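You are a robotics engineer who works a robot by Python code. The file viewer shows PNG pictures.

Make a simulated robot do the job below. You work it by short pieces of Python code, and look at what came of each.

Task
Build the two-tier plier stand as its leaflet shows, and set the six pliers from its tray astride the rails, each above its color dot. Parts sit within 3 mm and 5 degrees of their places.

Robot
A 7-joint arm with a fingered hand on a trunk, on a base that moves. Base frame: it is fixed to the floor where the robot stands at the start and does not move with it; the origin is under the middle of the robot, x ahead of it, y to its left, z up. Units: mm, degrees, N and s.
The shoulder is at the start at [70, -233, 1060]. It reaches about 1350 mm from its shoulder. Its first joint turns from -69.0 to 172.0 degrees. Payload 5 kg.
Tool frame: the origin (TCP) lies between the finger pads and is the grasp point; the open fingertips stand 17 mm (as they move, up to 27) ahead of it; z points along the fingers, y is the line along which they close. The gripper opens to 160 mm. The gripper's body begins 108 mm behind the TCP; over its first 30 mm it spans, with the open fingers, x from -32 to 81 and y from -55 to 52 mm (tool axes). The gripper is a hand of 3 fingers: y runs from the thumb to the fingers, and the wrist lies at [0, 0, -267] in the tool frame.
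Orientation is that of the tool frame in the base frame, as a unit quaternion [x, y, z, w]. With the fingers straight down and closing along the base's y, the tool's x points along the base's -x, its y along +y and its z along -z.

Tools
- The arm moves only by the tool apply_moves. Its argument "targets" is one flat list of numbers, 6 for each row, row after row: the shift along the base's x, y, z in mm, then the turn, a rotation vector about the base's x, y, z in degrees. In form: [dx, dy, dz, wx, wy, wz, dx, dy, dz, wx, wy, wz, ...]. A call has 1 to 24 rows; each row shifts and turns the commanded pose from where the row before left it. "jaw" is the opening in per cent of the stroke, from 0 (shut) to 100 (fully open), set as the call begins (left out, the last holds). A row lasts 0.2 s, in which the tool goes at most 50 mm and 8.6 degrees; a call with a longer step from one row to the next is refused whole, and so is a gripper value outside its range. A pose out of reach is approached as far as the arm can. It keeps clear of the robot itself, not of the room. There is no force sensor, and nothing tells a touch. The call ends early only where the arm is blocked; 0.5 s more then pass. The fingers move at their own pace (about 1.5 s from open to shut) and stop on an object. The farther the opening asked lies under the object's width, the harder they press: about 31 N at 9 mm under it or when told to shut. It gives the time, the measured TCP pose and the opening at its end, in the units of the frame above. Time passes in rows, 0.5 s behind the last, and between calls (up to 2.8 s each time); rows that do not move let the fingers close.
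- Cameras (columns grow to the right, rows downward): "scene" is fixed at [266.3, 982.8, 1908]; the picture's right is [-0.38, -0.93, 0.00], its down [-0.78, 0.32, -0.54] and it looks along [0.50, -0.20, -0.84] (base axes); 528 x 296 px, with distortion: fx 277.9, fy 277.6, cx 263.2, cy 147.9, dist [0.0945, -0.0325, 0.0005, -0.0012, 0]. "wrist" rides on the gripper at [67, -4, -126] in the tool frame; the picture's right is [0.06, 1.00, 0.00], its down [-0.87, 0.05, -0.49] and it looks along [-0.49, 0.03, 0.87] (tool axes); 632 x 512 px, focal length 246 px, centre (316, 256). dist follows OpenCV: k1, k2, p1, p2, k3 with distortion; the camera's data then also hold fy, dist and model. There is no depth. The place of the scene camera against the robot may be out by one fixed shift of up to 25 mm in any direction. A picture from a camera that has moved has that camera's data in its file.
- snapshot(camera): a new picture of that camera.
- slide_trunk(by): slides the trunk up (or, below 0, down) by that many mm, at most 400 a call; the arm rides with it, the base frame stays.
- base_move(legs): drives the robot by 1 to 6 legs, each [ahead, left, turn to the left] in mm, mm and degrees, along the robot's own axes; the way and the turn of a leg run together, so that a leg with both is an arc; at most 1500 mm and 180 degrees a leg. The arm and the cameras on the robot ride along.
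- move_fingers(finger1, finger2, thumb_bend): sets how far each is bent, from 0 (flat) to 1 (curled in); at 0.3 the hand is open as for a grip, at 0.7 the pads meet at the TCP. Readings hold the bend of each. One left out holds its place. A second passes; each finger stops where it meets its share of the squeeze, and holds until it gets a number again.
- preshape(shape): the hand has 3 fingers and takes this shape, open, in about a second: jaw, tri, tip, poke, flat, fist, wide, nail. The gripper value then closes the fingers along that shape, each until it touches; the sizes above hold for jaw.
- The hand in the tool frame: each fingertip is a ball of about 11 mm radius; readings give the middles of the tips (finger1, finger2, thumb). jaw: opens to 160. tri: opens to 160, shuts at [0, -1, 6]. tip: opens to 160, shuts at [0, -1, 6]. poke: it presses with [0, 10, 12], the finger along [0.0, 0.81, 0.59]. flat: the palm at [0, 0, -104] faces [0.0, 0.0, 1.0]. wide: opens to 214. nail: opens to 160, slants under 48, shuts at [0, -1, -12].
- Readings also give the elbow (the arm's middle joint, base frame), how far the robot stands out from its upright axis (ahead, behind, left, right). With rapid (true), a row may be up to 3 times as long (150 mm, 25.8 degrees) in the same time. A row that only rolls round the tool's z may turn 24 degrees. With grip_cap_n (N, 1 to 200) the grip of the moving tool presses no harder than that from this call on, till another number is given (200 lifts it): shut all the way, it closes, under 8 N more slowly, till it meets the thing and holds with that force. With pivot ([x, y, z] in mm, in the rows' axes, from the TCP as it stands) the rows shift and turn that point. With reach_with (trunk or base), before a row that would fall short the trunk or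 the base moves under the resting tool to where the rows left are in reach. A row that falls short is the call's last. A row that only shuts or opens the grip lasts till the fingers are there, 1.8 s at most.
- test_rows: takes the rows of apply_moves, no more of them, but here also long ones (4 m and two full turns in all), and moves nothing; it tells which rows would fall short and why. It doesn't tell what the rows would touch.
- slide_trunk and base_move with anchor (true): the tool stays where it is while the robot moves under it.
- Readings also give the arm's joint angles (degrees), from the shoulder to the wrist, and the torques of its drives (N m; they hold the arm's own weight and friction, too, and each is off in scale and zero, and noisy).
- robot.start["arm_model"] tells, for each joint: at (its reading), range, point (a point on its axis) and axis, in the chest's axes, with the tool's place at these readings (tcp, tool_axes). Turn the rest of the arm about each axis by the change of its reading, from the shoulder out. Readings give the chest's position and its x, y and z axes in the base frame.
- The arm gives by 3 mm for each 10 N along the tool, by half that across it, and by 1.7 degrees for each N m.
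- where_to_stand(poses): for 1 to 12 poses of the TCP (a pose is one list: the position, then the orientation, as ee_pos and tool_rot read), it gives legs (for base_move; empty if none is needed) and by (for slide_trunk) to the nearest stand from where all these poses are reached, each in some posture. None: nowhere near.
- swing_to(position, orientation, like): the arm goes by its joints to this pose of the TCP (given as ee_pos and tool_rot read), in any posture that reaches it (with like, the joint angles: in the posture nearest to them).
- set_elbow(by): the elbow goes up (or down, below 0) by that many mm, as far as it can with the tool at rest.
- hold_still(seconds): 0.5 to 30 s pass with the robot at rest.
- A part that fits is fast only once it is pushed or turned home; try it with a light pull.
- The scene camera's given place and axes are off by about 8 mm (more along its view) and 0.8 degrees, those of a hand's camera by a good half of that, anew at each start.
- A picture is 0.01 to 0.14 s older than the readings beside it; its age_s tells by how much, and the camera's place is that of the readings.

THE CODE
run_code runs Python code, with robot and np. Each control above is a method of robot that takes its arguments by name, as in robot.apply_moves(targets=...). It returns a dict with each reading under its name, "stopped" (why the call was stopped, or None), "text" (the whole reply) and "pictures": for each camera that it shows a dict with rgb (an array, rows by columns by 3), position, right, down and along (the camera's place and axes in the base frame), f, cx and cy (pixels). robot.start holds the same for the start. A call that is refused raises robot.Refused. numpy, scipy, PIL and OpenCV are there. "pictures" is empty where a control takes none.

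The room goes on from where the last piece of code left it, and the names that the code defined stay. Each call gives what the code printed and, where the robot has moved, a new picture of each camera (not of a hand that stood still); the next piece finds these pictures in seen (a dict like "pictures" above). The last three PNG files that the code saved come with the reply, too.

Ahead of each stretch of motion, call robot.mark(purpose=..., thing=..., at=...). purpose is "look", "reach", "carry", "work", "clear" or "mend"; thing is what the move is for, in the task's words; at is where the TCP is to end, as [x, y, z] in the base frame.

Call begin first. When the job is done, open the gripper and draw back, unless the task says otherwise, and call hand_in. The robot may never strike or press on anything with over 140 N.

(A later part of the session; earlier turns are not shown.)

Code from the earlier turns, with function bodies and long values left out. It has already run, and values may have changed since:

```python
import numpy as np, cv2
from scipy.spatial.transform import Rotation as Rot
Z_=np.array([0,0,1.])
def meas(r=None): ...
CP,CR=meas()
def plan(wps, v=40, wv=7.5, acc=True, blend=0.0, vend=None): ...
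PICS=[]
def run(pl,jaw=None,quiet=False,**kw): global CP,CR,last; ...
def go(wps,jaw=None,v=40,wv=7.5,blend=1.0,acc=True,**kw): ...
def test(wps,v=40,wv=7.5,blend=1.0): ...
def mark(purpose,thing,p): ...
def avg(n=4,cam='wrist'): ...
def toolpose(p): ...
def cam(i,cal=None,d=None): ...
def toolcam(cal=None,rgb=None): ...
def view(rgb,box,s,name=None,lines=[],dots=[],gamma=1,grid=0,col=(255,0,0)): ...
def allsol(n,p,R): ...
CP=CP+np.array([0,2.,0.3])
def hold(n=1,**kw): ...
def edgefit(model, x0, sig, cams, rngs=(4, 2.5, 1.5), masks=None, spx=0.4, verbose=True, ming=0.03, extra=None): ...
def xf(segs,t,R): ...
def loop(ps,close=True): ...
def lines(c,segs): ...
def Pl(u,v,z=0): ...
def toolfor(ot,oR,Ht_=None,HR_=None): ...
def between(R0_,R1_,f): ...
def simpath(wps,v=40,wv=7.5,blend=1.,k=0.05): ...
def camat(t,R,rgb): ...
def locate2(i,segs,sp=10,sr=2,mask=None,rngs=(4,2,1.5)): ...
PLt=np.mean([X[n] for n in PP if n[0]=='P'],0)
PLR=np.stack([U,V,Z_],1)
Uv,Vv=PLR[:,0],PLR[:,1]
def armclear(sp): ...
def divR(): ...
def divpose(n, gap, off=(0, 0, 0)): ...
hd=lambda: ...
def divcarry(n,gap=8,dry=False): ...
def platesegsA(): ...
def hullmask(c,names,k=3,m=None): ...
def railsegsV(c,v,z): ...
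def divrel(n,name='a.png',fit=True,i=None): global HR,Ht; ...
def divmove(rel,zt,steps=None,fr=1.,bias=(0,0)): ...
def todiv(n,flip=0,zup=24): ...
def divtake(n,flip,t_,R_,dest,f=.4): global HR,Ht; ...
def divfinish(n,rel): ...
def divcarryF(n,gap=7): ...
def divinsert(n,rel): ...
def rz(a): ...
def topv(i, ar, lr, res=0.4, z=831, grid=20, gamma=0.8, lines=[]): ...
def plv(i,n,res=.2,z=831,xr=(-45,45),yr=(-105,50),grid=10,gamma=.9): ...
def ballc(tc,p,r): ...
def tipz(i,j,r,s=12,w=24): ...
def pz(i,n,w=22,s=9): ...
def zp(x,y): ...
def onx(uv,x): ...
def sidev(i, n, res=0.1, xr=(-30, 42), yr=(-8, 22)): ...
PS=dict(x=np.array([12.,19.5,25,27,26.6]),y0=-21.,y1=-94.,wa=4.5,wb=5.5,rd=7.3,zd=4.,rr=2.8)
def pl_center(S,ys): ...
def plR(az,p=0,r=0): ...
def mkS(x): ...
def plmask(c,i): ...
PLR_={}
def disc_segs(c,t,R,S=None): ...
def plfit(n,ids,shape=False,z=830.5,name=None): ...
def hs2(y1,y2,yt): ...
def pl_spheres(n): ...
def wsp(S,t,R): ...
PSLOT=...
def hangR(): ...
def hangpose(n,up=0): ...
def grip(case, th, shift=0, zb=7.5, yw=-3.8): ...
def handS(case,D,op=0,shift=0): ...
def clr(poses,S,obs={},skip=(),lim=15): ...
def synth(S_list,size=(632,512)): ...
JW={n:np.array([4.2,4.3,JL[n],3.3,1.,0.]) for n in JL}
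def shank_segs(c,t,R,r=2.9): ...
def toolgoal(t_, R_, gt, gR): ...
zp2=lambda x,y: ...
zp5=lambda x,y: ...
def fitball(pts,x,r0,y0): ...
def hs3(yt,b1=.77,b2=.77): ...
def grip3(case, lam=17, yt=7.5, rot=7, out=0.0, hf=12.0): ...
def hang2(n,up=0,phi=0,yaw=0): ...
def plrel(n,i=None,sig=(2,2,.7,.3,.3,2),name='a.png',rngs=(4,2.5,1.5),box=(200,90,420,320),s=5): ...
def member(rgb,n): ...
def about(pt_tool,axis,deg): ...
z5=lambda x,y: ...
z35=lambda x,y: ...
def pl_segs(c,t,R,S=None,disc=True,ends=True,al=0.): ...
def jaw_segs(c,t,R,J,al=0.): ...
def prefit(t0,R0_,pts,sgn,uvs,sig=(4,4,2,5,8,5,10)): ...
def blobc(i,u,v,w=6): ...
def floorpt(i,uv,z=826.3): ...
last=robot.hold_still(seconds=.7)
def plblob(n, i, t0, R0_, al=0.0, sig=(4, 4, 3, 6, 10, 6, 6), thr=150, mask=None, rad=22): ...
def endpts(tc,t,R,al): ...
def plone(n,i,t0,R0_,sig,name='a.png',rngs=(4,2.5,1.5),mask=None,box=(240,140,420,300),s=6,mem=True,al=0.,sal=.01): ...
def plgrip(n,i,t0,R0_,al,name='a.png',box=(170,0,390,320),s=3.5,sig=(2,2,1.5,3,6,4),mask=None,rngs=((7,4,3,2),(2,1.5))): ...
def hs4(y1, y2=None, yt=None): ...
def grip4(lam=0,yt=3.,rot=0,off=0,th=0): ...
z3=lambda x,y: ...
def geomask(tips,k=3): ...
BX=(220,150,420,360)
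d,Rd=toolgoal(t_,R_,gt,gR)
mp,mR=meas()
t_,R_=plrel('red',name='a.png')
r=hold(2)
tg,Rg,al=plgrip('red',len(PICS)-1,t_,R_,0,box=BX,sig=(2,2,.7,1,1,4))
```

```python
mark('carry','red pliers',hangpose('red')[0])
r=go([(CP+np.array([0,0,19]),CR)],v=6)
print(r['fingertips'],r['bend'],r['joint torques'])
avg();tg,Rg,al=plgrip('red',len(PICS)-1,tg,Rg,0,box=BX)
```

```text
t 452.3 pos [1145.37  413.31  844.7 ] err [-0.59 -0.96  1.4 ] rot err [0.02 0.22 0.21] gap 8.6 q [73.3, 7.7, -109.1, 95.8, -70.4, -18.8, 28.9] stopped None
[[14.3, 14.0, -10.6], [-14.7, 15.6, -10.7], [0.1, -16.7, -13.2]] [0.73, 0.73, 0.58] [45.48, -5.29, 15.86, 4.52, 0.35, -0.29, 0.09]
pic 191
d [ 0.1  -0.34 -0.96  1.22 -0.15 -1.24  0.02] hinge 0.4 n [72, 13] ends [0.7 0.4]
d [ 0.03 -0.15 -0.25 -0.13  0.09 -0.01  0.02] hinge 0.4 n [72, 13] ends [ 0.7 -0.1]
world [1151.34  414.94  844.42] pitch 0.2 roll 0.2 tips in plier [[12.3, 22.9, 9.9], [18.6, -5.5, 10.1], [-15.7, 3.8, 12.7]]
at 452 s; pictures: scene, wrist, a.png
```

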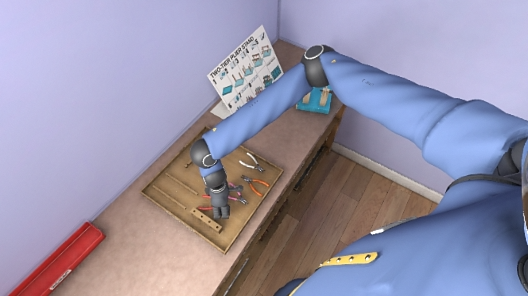

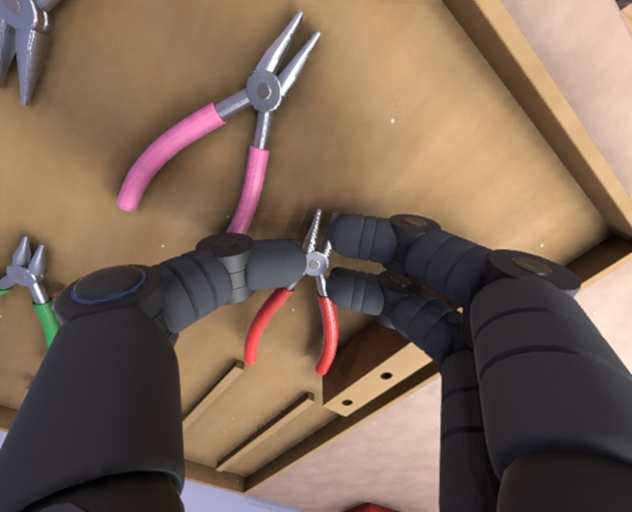

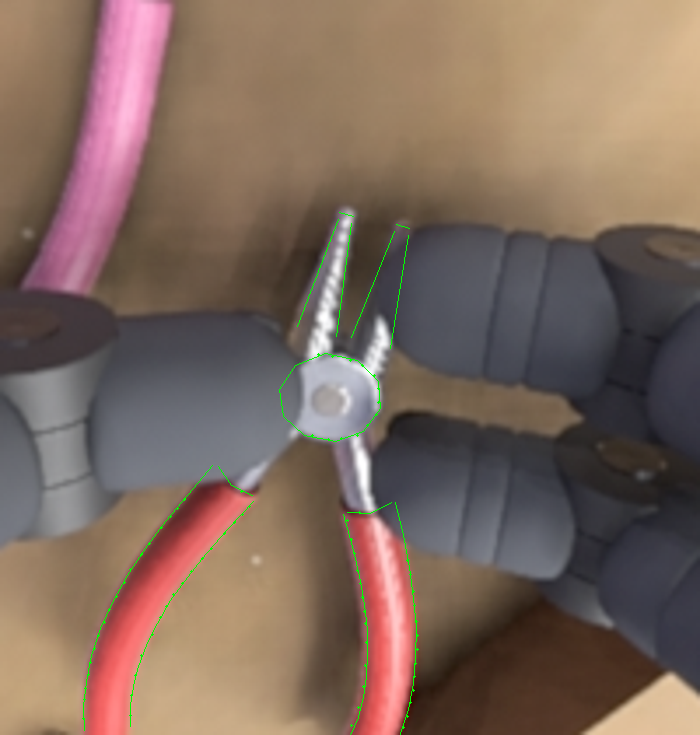

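```python
print(tg,Rg)
S0=hs4(14,15.6,-16.7);S1=hs4(22.5)
for phi in(8,12,16,20,24):
  for up in (0,4,8):
    p,R=toolfor(*hang2('red',up,phi,0),tg,Rg)
    print(phi,up,clr([(p,R)],S0,lim=8),'| open',clr([(p,R)],S1,lim=5))
```

```text
[-6.21 -1.81 -0.57] [[-0.16  0.99 -0.  ]
 [ 0.99  0.16 -0.  ]
 [-0.   -0.   -1.  ]]
8 0 {'DBL': (-2.8, 0, [-20, 0, -119]), 'rB': (-1.9, 0, [-20, 0, -119]), 'bL': (-0.8, 0, [0, 0, -180]), 'pbL': (2.2, 0, [0, 0, -180]), 'DBR': (2.2, 0, [0, -26, -17])} | open {'DBL': (-2.8, 0, [-20, 0, -119]), 'rB': (-1.9, 0, [-20, 0, -119]), 'bL': (-0.8, 0, [0, 0, -180]), 'pbL': (2.2, 0, [0, 0, -180])}
8 4 {'DBL': (-2.8, 0, [-20, 0, -119]), 'rB': (2.1, 0, [-20, 0, -119]), 'DBR': (2.3, 0, [0, -26, -17]), 'bL': (3.2, 0, [0, 0, -180]), 'pbL': (6.2, 0, [0, 0, -180])} | open {'DBL': (-2.8, 0, [-20, 0, -119]), 'rB': (2.1, 0, [-20, 0, -119]), 'bL': (3.2, 0, [0, 0, -180])}
8 8 {'DBL': (-2.4, 0, [-20, 0, -119]), 'DBR': (2.9, 0, [0, -26, -17]), 'rB': (6.0, 0, [-20, 0, -119]), 'bL': (7.2, 0, [0, 0, -180])} | open {'DBL': (-2.4, 0, [-20, 0, -119])}
12 0 {'DBL': (-3.6, 0, [-20, 0, -119]), 'DBR': (3.2, 0, [0, -26, -17]), 'rB': (6.2, 0, [-20, 0, -119])} | open {'DBL': (-3.6, 0, [-20, 0, -119])}
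12 4 {'DBL': (-2.6, 0, [-20, -21, -119]), 'DBR': (3.3, 0, [0, -26, -17])} | open {'DBL': (-2.6, 0, [-20, -21, -119])}
12 8 {'DBL': (-0.7, 0, [-20, -21, -119]), 'DBR': (4.1, 0, [0, -26, -17])} | open {'DBL': (-0.7, 0, [-20, -21, -119])}
16 0 {'DBL': (-2.0, 0, [-20, -21, -119]), 'DBR': (4.3, 0, [0, -26, -17]), 'rB': (6.7, 0, [-15, 16, -12])} | open {'DBL': (-2.0, 0, [-20, -21, -119])}
16 4 {'DBL': (0.9, 0, [-20, -21, -119]), 'DBR': (4.4, 0, [0, -26, -17])} | open {'DBL': (0.9, 0, [-20, -21, -119])}
16 8 {'DBL': (4.2, 0, [-20, -21, -119]), 'DBR': (5.4, 0, [0, -26, -17])} | open {'DBL': (4.2, 0, [-20, -21, -119])}
20 0 {'DBL': (3.1, 0, [-20, -21, -119]), 'DBR': (5.4, 0, [0, -26, -17]), 'rB': (7.0, 0, [-15, 16, -12])} | open {'DBL': (3.1, 0, [-20, -21, -119])}
20 4 {'DBR': (5.7, 0, [0, -26, -17]), 'DBL': (6.8, 0, [-20, -21, -119])} | open {}
20 8 {'DBR': (6.6, 0, [-15, 20, -14])} | open {}
24 0 {'DBR': (6.6, 0, [0, -30, -19]), 'rB': (7.2, 0, [-15, 16, -12])} | open {}
24 4 {'DBR': (7.0, 0, [0, -26, -17])} | open {}
24 8 {'DBR': (7.3, 0, [-15, 20, -14])} | open {}
at 452 s; pictures: none, as the robot has not moved
```

```python
def hang3(n,up,phi,yaw=0,du=0,dv=0):
    t,R=hang2(n,0,phi,yaw);return t+R[:,1]*up/R[2,1]+Uv*du+Vv*dv,R
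def inhand(n,t,R,S):
    P=pl_spheres(n);return np.vstack([S,np.c_[t+P[:,:3]@R.T,P[:,3]]])
pe,Re=toolfor(*hang3('red',35,20),tg,Rg)
pa,Ra=toolfor(*hang3('red',135,20),tg,Rg)
print(pe,pa);allsol('end',pe,Re)
wps=[(CP+np.array([0,-10,70]),CR),((CP+pa)/2+np.array([-30,0,110]),between(CR,Ra,.55)),(pa+np.array([-20,60,15]),Ra),(pa,Ra),(pe,Re)]
sp=simpath(wps);print(sp[::3].round());armclear(sp)
print(clr(plan(wps),inhand('red',tg,Rg,S0),lim=40));test(wps)
```

```text
[1194.13 -420.99 1043.16] [1206.96 -455.05 1143.16]
end [  81.   50. -116.   84.  -26.  -69. -133.] marg 31 elbow [ 700. -228. 1446.] J5 [1057. -198. 1215.]
end [ 23.  20. -11.  82.  44. -45.  89.] marg 39 elbow [ 667.   32. 1048.] J5 [1065. -111. 1097.]
end [ 83. -20. 127.  84. -19. -20. -14.] marg 2 elbow [1081.  229. 1438.] J5 [1106.  -99. 1168.]
end [ 26.  -2.  20.  83.  34. -30.  61.] marg 20 elbow [ 788.  195. 1034.] J5 [1087.  -96. 1122.]
end [ 29.  38. -38.  82.  44. -59. 117.] marg 40 elbow [ 615. -100. 1138.] J5 [1036. -140. 1091.]
[[  75.    8. -109.   97.  -71.  -18.   30.    0.]
 [  84.   10. -112.  102.  -74.  -11.   29.    0.]
 [  94.   10. -119.  104.  -77.   -6.   18.    0.]
 [ 102.   11. -128.  105.  -78.   -4.    7.    0.]
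 [ 108.   12. -136.  106.  -79.   -8.   -6.    0.]
 [ 110.   15. -142.  105.  -80.  -17.  -20.    0.]
 [ 109.   21. -145.  101.  -80.  -31.  -37.    0.]
 [ 107.   30. -145.   96.  -74.  -47.  -60.    0.]
 [ 105.   40. -143.   88.  -50.  -57.  -96.    0.]
 [  96.   39. -141.   82.  -42.  -60. -101.    0.]]
arm min l [-197. -192. -211. -260.] min z [1360. 1215. 1125. 1070.] margin 2.0 end [  94.   39. -140.   82.  -42.  -61. -101.    0.]
{'holder': (7.4, 0, [-99, 9, 0]), 'rB': (13.4, 28, [-40, -27, 0]), 'DBR': (14.6, 28, [-80, -42, 0]), 'bR': (20.5, 28, [-40, -27, 0]), 'pbR': (21.2, 26, [-99, 9, 0]), 'bar3': (30.3, 0, [-90, -42, 0]), 'table': (32.5, 0, [-35, -24, 0]), 'DBL': (36.3, 28, [-20, -21, -119]), 'DFR': (37.1, 28, [-99, 9, 0])}
29 every row is in reach
fingertips at the last pose, as now bent (base frame): [[1211.0, 323.0, 1064.0], [1200.0, 324.0, 1036.0], [1220.0, 351.0, 1046.0]]
at 452 s; pictures: scene, wrist
```

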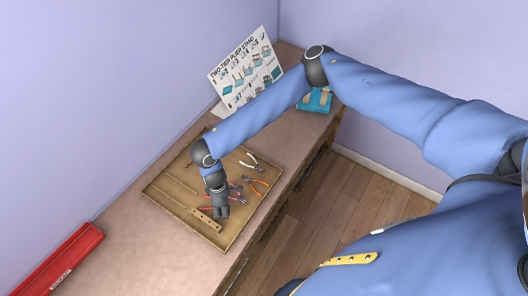

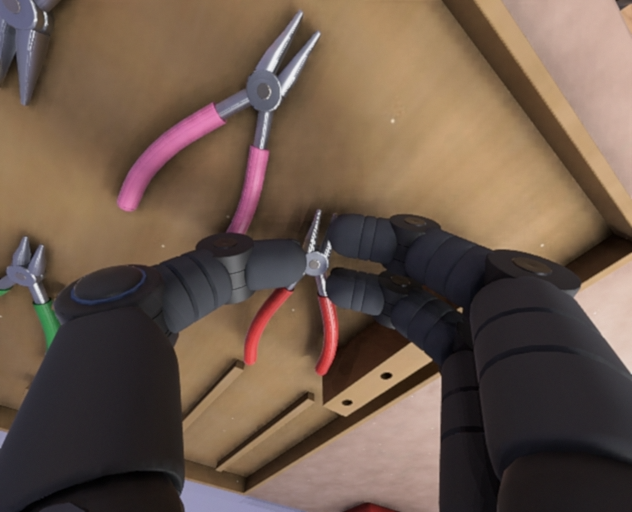

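```python
pa,Ra=toolfor(*hang3('red',100,20),tg,Rg)
wps=[(CP+np.array([0,-10,70]),CR),((CP+pa)/2+np.array([-30,0,130]),between(CR,Ra,.55)),(pa+np.array([-15,45,45]),Ra),(pa,Ra)]
print(clr(plan(wps),inhand('red',tg,Rg,S0),lim=40))
r=go(wps,v=38,wv=6.5)
print(r['fingertips'],r['bend'])
avg();tg2,Rg2,al=plgrip('red',len(PICS)-1,tg,Rg,0,box=BX);print(tg2-tg,Rot.from_matrix(Rg.T@Rg2).as_rotvec(degrees=True))
```

```text
{'holder': (7.3, 0, [-99, 9, 0]), 'DBR': (27.2, 25, [-99, 9, 0]), 'bR': (27.7, 26, [-90, -42, 0]), 'pbR': (28.1, 26, [-99, 9, 0]), 'rB': (29.4, 26, [-90, -42, 0]), 'bar3': (30.1, 0, [-90, -42, 0]), 'table': (32.2, 0, [-35, -24, 0])}
t 458.3 pos [1178.34 -339.82 1148.6 ] err [-2.7   1.31  2.49] rot err [-0.08  0.04  0.24] gap 7.0 q [105.5, 35.1, -140.9, 94.9, -71.6, -54.0, -69.7] stopped None
t 460.2 pos [1204.35 -445.11 1109.4 ] err [ 1.89 -1.98  1.24] rot err [-0.19  0.09  0.1 ] gap 6.6 q [97.5, 44.6, -133.4, 84.6, -42.5, -61.3, -109.9] stopped None
[[14.3, 14.0, -10.6], [-14.7, 14.3, -10.9], [0.1, -16.7, -13.2]] [0.73, 0.73, 0.59]
pic 192
d [-0.83 -0.46 -1.45  5.62  0.58 -0.64 -0.28] hinge 1.3 n [59, 8] ends [ 2.4 -0.6]
d [ 0.3  -0.53 -0.81 -0.75 -1.39 -0.26 -0.27] hinge 1.3 n [59, 8] ends [ 1.  -0.7]
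world [1204.63 -443.36 1102.45] pitch 74.9 roll -0.5 tips in plier [[12.6, 24.9, 10.0], [18.1, -3.4, 12.7], [-15.0, 5.7, 14.8]]
[-0.81 -0.67  2.31] [ 4.86 -0.8  -0.96]
at 460 s; pictures: scene, wrist, a.png
```

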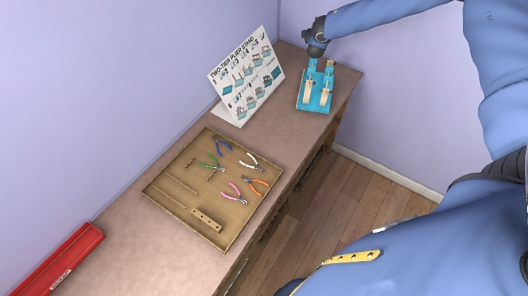

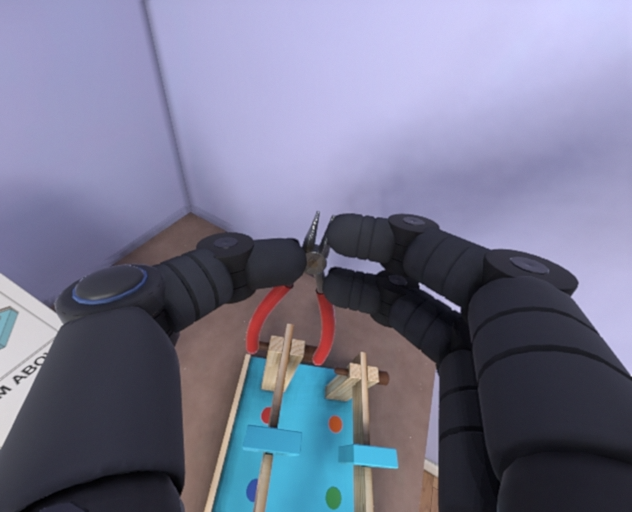

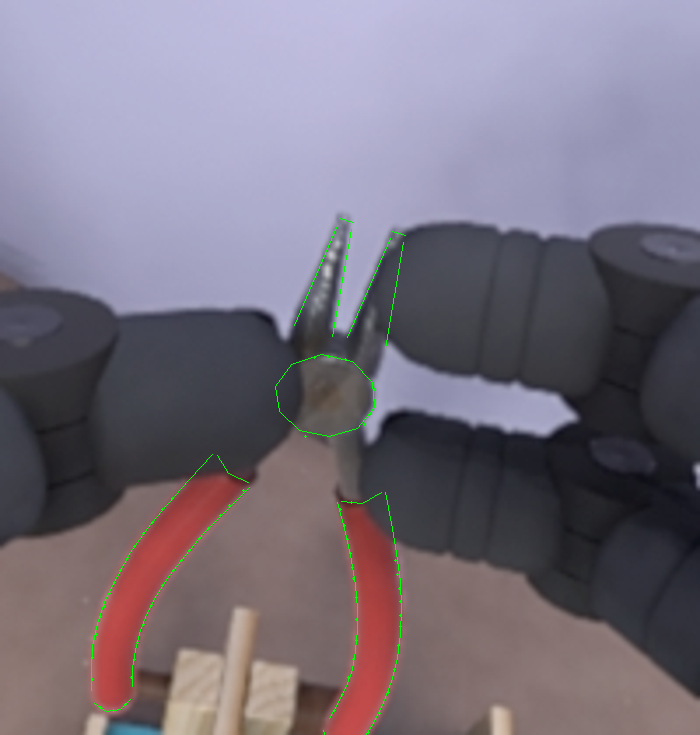

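```python
def divsegs():
    s_=[]
    for v,z in((42,144),(-42,106)):
        for u in(-33.3,33.3): s_+=loop([(u-6,v-18,z+17.6),(u+6,v-18,z+17.6),(u+6,v+18,z+17.6),(u-6,v+18,z+17.6)])
    return s_
def topsegs(i):
    c=cam(i) if False else camat(*toolpose(PICS[i]),PICS[i]['rgb'])
    s_=xf(platesegsA()+divsegs(),PLt,PLR)
    for v,z in((42,144),(-42,106)): s_+=xf(railsegsV(c,v,z),Pl(0,v,z),PLR)
    return s_
def plmask(i,n,t,R,hung=(),k=3):
    m=geomask(PICS[i]['tips']).astype(np.uint8);tc=toolcam();c=camat(*toolpose(PICS[i]),PICS[i]['rgb'])
    L=[(tc,wsp(pl_spheres(n),t,R))] if n else []
    L+=[(c,wsp(pl_spheres(h),*hangpose(h))) for h in hung]
    for c_,S in L:
        for s_ in S:
            if (s_[:3]-c_['position'])@c_['along']>s_[3]+10: cv2.fillPoly(m,[np.clip(ballc(c_,s_[:3],s_[3]+1.5),-2000,2000).round().astype(np.int32)],0)
    return m>0
def locst(i,m,name='b.png',box=(190,250,450,512),s=4,rngs=(4,2.5,1.5)):
    sg_=topsegs(i);t,R=locate2(i,sg_,2.5,.4,m,rngs);c=camat(t,R,PICS[i]['rgb'])
    view(PICS[i]['rgb'],box,s,name,lines=lines(c,sg_),dots=[e[:,1:] for e in edgefit.E if len(e)],gamma=.9,col=(0,255,0));return t,R
def inplate(t,R,n):
    d_=(t-Pl(*PSLOT[n]))@PLR;W=PLR.T@R
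    print(n,'pivot from slot (u,v,z)',d_.round(1),'lean along rail',np.degrees(np.arctan2(W[0,1],W[2,1])).round(1),'lean across',np.degrees(np.arcsin(W[1,1])).round(1),'yaw',np.degrees(np.arctan2(W[0,0],-W[1,0])).round(1))
i=len(PICS)-1
te,Re_=locst(i,plmask(i,'red',tg2,Rg2));inplate(te+Re_@tg2,Re_@Rg2,'red')
```

```text
fit [-1.32  1.28  1.46 -0.09 -0.24  0.39] sd [0.11 0.11 0.23 0.04 0.04 0.04] n 304 med 0.37
red pivot from slot (u,v,z) [ 42.2   0.4 110.4] lean along rail 14.9 lean across -0.9 yaw -0.6
at 460 s; pictures: b.png
```

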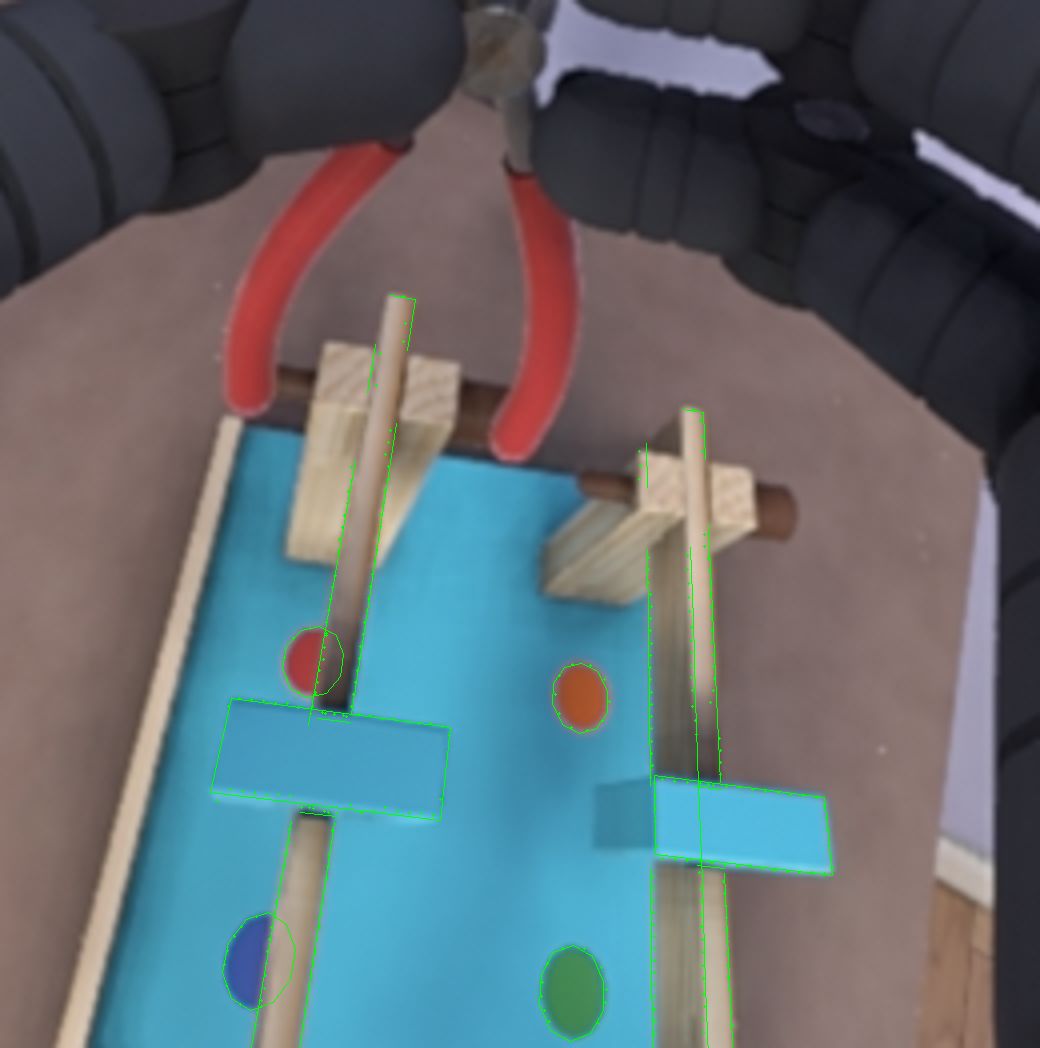

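```python
def aim(ot,oR,t,R,te,Re_,g=1.):
    # new commanded pose so that the thing (t,R in tool) comes to (ot,oR), given the estimated tool pose
    p,Rn=toolfor(ot,oR,t,R);dp=CP-te;dR=Rot.from_matrix(CR@Re_.T).as_rotvec()
    return p+g*dp,Rot.from_rotvec(g*dR).as_matrix()@Rn
print(CP-te)
p1,R1=aim(*hang3('red',10,15),tg2,Rg2,te,Re_,.7)
print(clr(plan([(p1,R1)],v=25),inhand('red',tg2,Rg2,S0),lim=15))
r=go([(p1,R1)],v=22)
print(r['fingertips'],r['joint torques'])
avg();i=len(PICS)-1;tg3,Rg3,al=plgrip('red',i,tg2,Rg2,al,box=BX);print(tg3-tg2,Rot.from_matrix(Rg2.T@Rg3).as_rotvec(degrees=True))
te,Re_=locst(i,plmask(i,'red',tg3,Rg3),box=(190,200,470,512));inplate(te+Re_@tg3,Re_@Rg3,'red')
```

```text
[ 0.04  0.22 -3.23]
{'rB': (2.9, 5, [-24, 4, 3]), 'DBR': (6.7, 5, [0, -30, -19]), 'DBL': (12.2, 5, [-20, -21, -119]), 'pbR': (12.5, 1, [-85, -44, 10])}
t 462.8 pos [1187.42 -409.61 1018.8 ] err [-1.82 -0.62  0.95] rot err [0.06 0.06 0.26] gap 6.6 q [87.6, 44.7, -129.4, 83.7, -34.4, -67.0, -115.7] stopped None
[[14.7, 13.3, -11.4], [-14.7, 14.3, -10.9], [0.1, -16.7, -13.2]] [46.82, -0.82, 14.5, -3.18, 1.19, -2.02, 0.04]
pic 193
d [ 0.43 -0.09 -0.53  0.52  0.59 -0.85 -0.15] hinge 2.6 n [25, 7] ends [0.4]
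d [-0.05 -0.35 -0.33 -0.07 -0.14  0.11 -0.17] hinge 2.3 n [24, 8] ends [0.5]
world [1187.97 -409.25 1010.98] pitch 75.2 roll -0.7 tips in plier [[11.0, 25.9, 11.5], [17.7, -2.6, 13.7], [-15.6, 6.1, 15.4]]
[-0.42  0.31  0.89] [ 0.45  0.44 -0.74]
fit [-0.77  1.49  0.08 -0.13 -0.66  0.33] sd [0.04 0.09 0.15 0.04 0.03 0.03] n 335 med 0.27
red pivot from slot (u,v,z) [ 4.5 -2.5 17.6] lean along rail 14.4 lean across -1.1 yaw 0.5
at 463 s; pictures: scene, wrist, a.png, b.png
```

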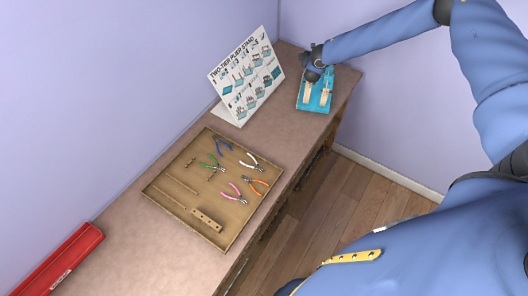

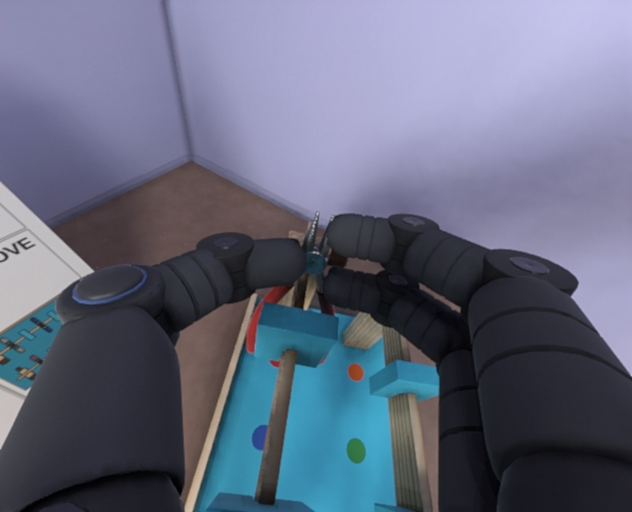

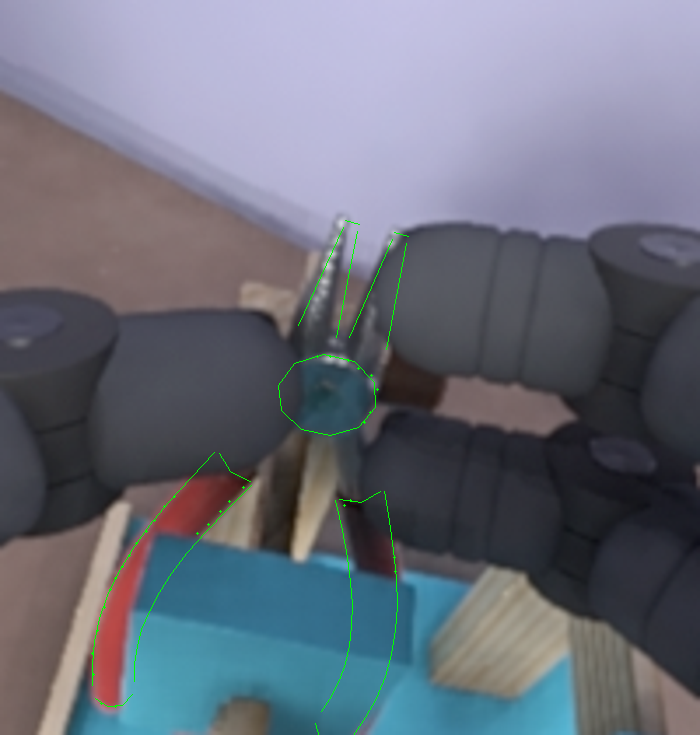

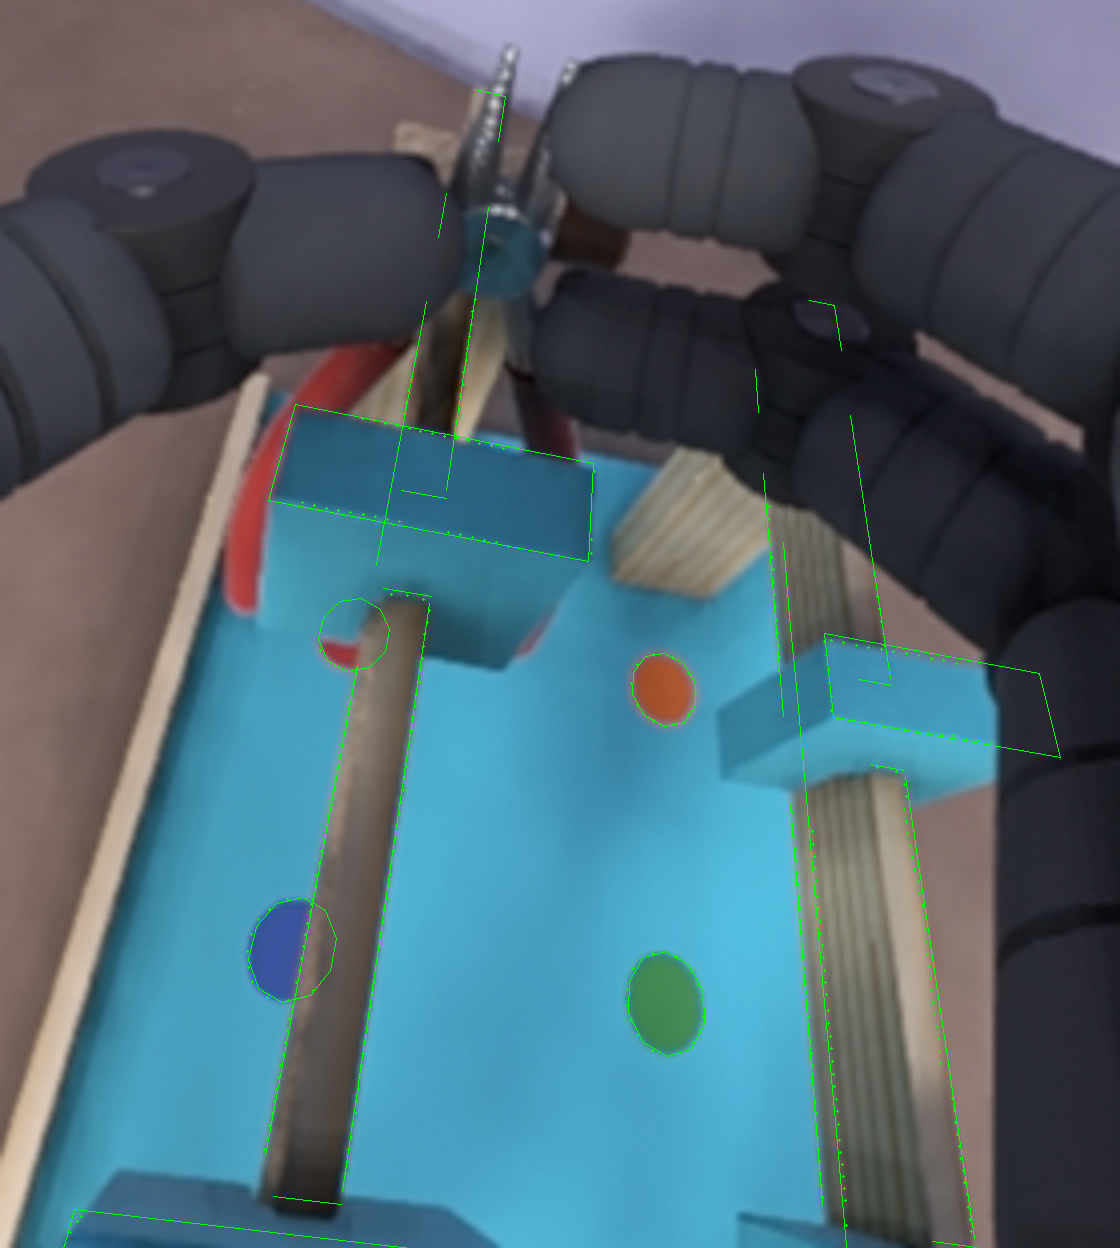

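```python
tq=tg2-1.5*np.array([-.49,.03,.87])
inplate(te+Re_@tq,Re_@Rg2,'red')
ot,oR=hang3('red',1.0,14.5);dd=ot-(te+Re_@tq);print(dd@PLR, CP-te)
r=go([(CP+dd,CR)],v=4)
print(r['fingertips'],r['joint torques'])
avg();i=len(PICS)-1
te,Re_=locst(i,plmask(i,'red',tg2,Rg2),box=(220,190,420,390),s=5);inplate(te+Re_@tq,Re_@Rg2,'red')
tc=toolcam();view(PICS[i]['rgb'],(240,190,400,370),6,'a.png',lines=lines(tc,pl_segs(tc,tg2,Rg2,PS,al=1.3)+jaw_segs(tc,tg2,Rg2,JW['red'],1.3)),gamma=.7,col=(0,255,0))
```

```text
red pivot from slot (u,v,z) [ 2.8 -2.  19.3] lean along rail 14.9 lean across -0.4 yaw 0.2
[ 0.26  2.   -9.19] [ 2.72 -0.75 -1.35]
t 464.0 pos [1190.34 -410.3  1009.6 ] err [-0.85 -1.77  0.94] rot err [-0.07 -0.04  0.26] gap 6.6 q [87.0, 44.0, -129.7, 82.7, -33.8, -66.7, -115.6] stopped None
[[14.7, 13.3, -11.4], [-14.7, 14.3, -10.9], [0.1, -16.7, -13.2]] [47.79, 0.26, 14.39, -3.09, 1.24, -1.9, 0.16]
pic 194
fit [-1.57  0.04  0.1   0.04 -0.45 -0.15] sd [0.04 0.09 0.16 0.04 0.03 0.03] n 317 med 0.26
red pivot from slot (u,v,z) [ 5.3 -0.   9.6] lean along rail 15.0 lean across -0.4 yaw -0.1
at 464 s; pictures: scene, wrist, b.png, a.png
```

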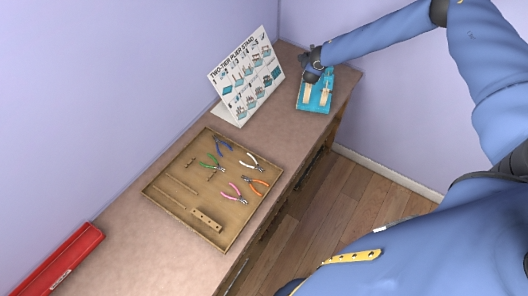

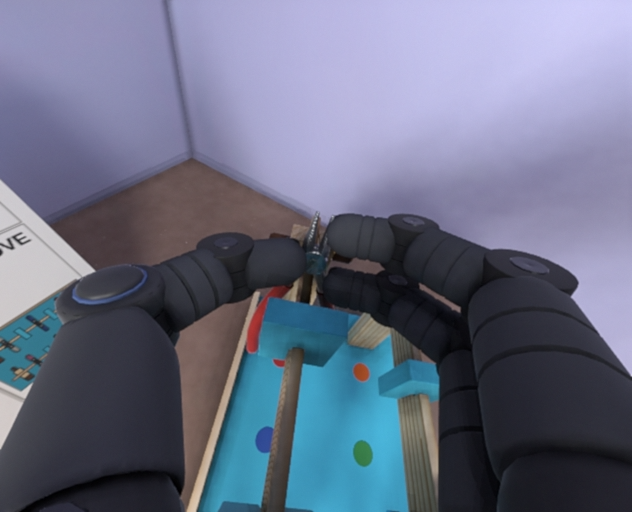

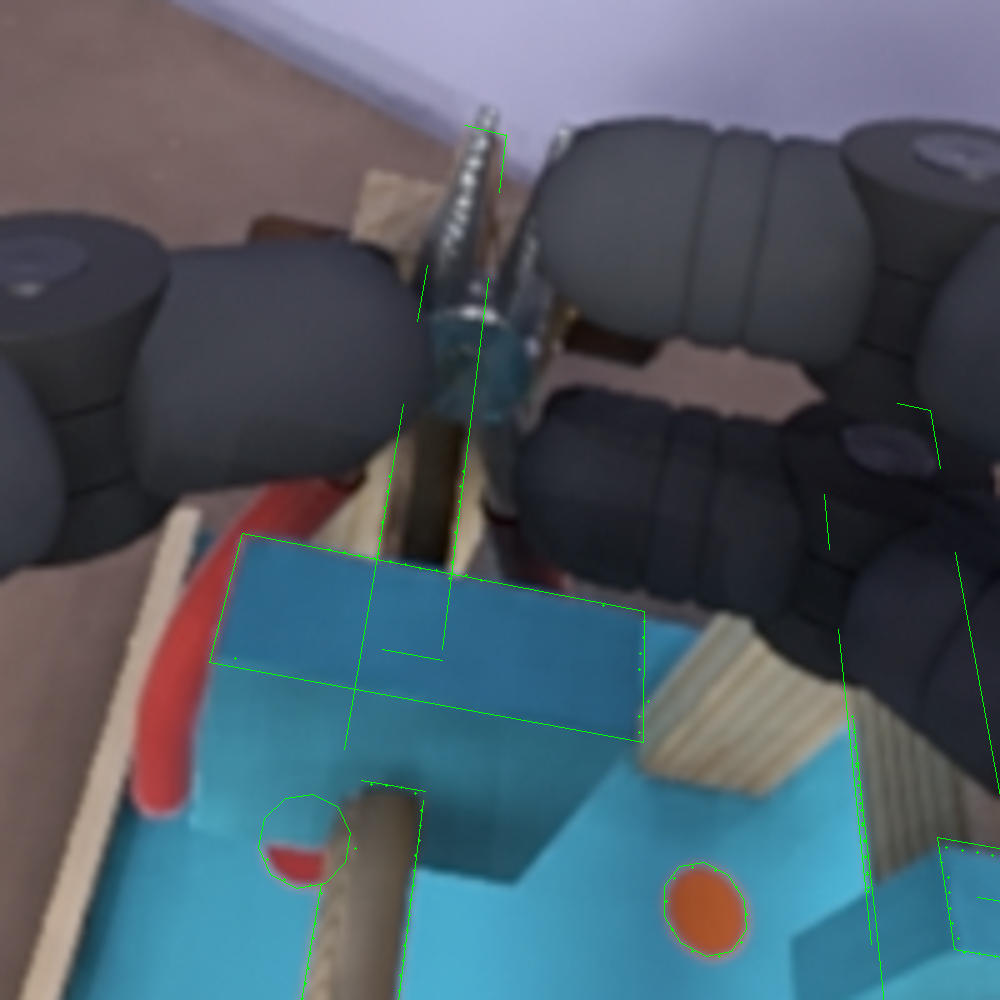

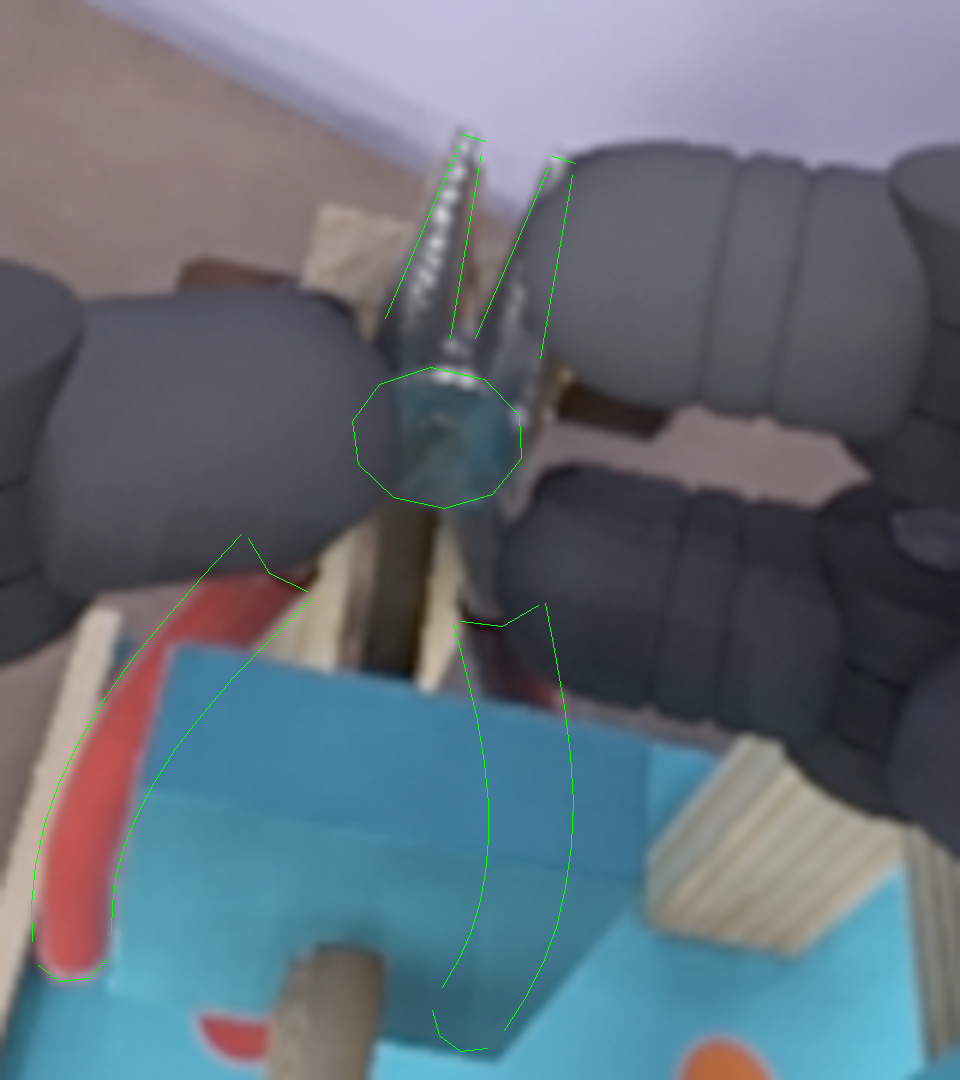

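```python
r=go([(CP-Uv*2.2-Z_*.5,CR)],v=4)
avg(1);i=len(PICS)-1
te,Re_=locst(i,plmask(i,'red',tg2,Rg2),box=(220,190,420,390),s=5);inplate(te+Re_@tq,Re_@Rg2,'red')
mark('clear','red pliers',CP)
r=hold(4,jaw=17)
print(r['fingertips'])
avg();i=len(PICS)-1
view(PICS[i]['rgb'],(220,170,420,400),5,'a.png',gamma=.7)
```

```text
t 464.7 pos [1188.63 -408.38 1010.2 ] err [-1.79 -1.91  2.04] rot err [-0.07 -0.04  0.26] gap 6.6 q [87.0, 44.2, -129.6, 83.1, -33.9, -67.0, -115.5] stopped None
pic 195
fit [-0.29 -1.07 -1.27  0.37  0.16  0.14] sd [0.05 0.11 0.17 0.04 0.03 0.04] n 290 med 0.25
red pivot from slot (u,v,z) [ 4.2 -0.4  8.6] lean along rail 15.5 lean across 0.1 yaw 0.0
t 466.8 pos [1188.68 -408.3  1010.1 ] err [-1.74 -1.83  1.94] rot err [0.06 0.06 0.26] gap 26.3 q [87.0, 44.1, -129.6, 83.0, -34.0, -66.9, -115.5] stopped None
[[14.5, 24.6, -11.2], [-15.1, 23.9, -11.2], [0.4, -26.3, -13.6]]
pic 196
at 467 s; pictures: scene, wrist, b.png, a.png
```

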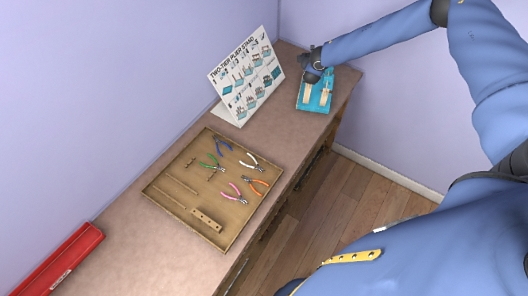

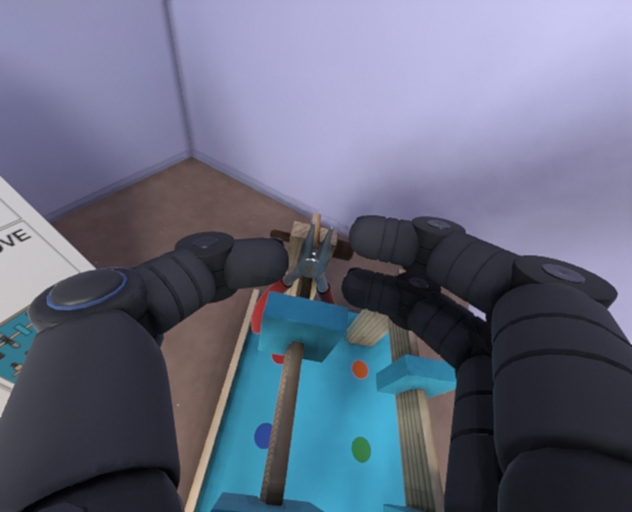

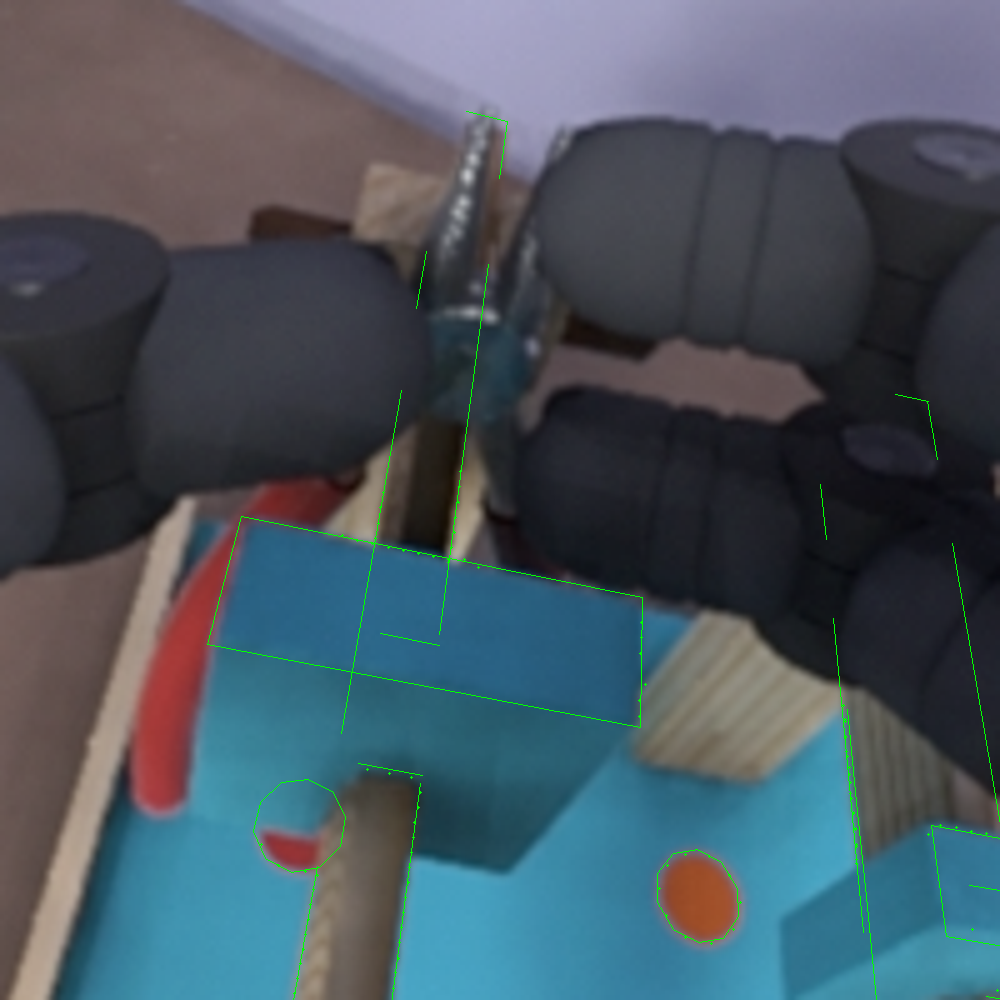

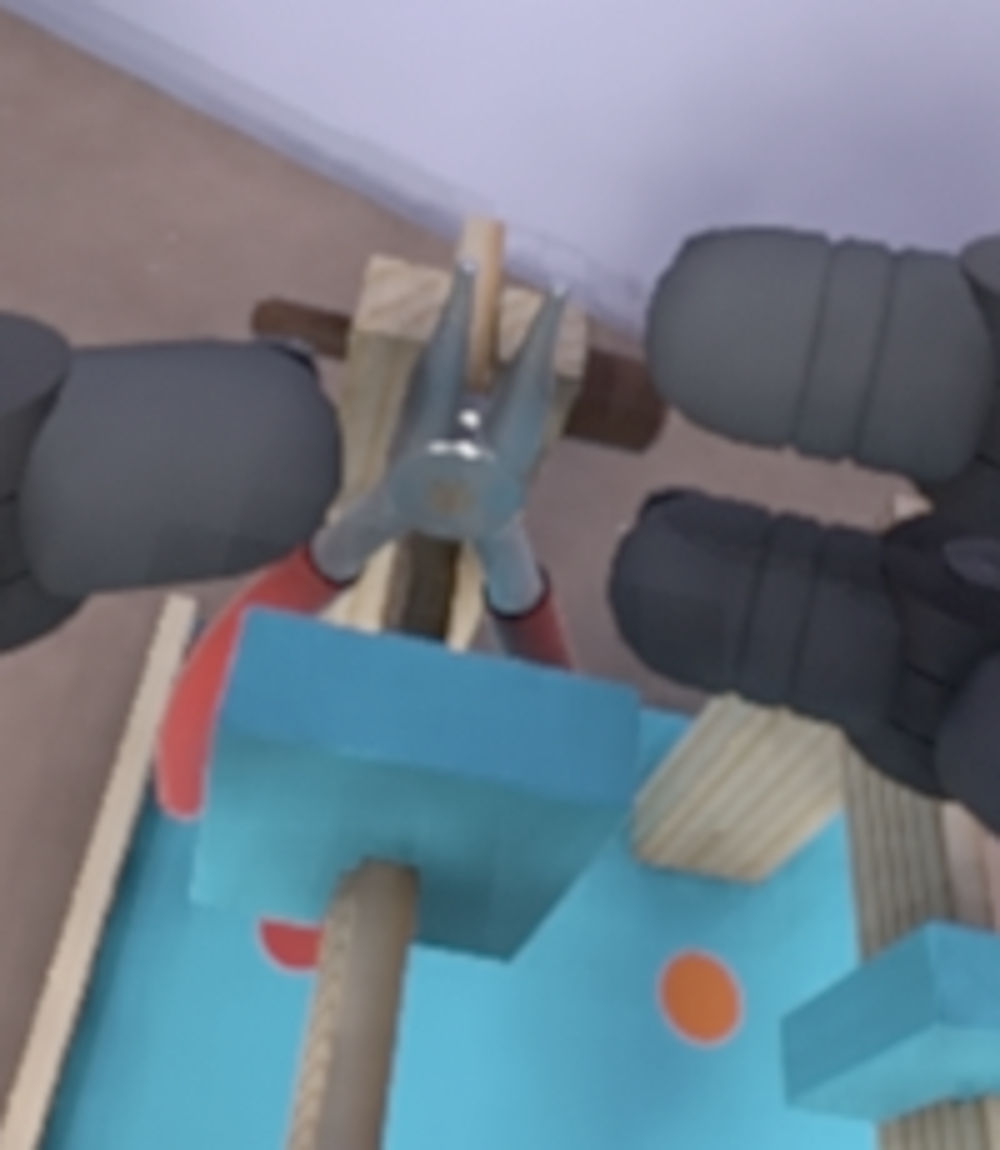

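```python
te,Re_=locst(i,plmask(i,None,None,None,hung=['red']),box=(220,190,420,390),s=5,name='b.png')
ot,oR=hangpose('red');th,Rh=(ot-te)@Re_,Re_.T@oR
view(PICS[i]['rgb'],(240,190,400,370),6,'a.png',lines=lines(tc,pl_segs(tc,th,Rh,PS,al=0)+jaw_segs(tc,th,Rh,JW['red'],0)),gamma=.7,col=(0,255,0))
sc=np.mean([robot.snapshot(camera='scene')['pictures']['scene']['rgb'].astype(float) for _ in range(6)],0).astype(np.uint8)
view(sc,(130,30,350,260),5,'s.png')
```

```text
fit [-0.82  0.35  0.12 -0.11 -0.18  0.27] sd [0.04 0.09 0.13 0.03 0.03 0.03] n 347 med 0.39
at 467 s; pictures: b.png, a.png, s.png
```

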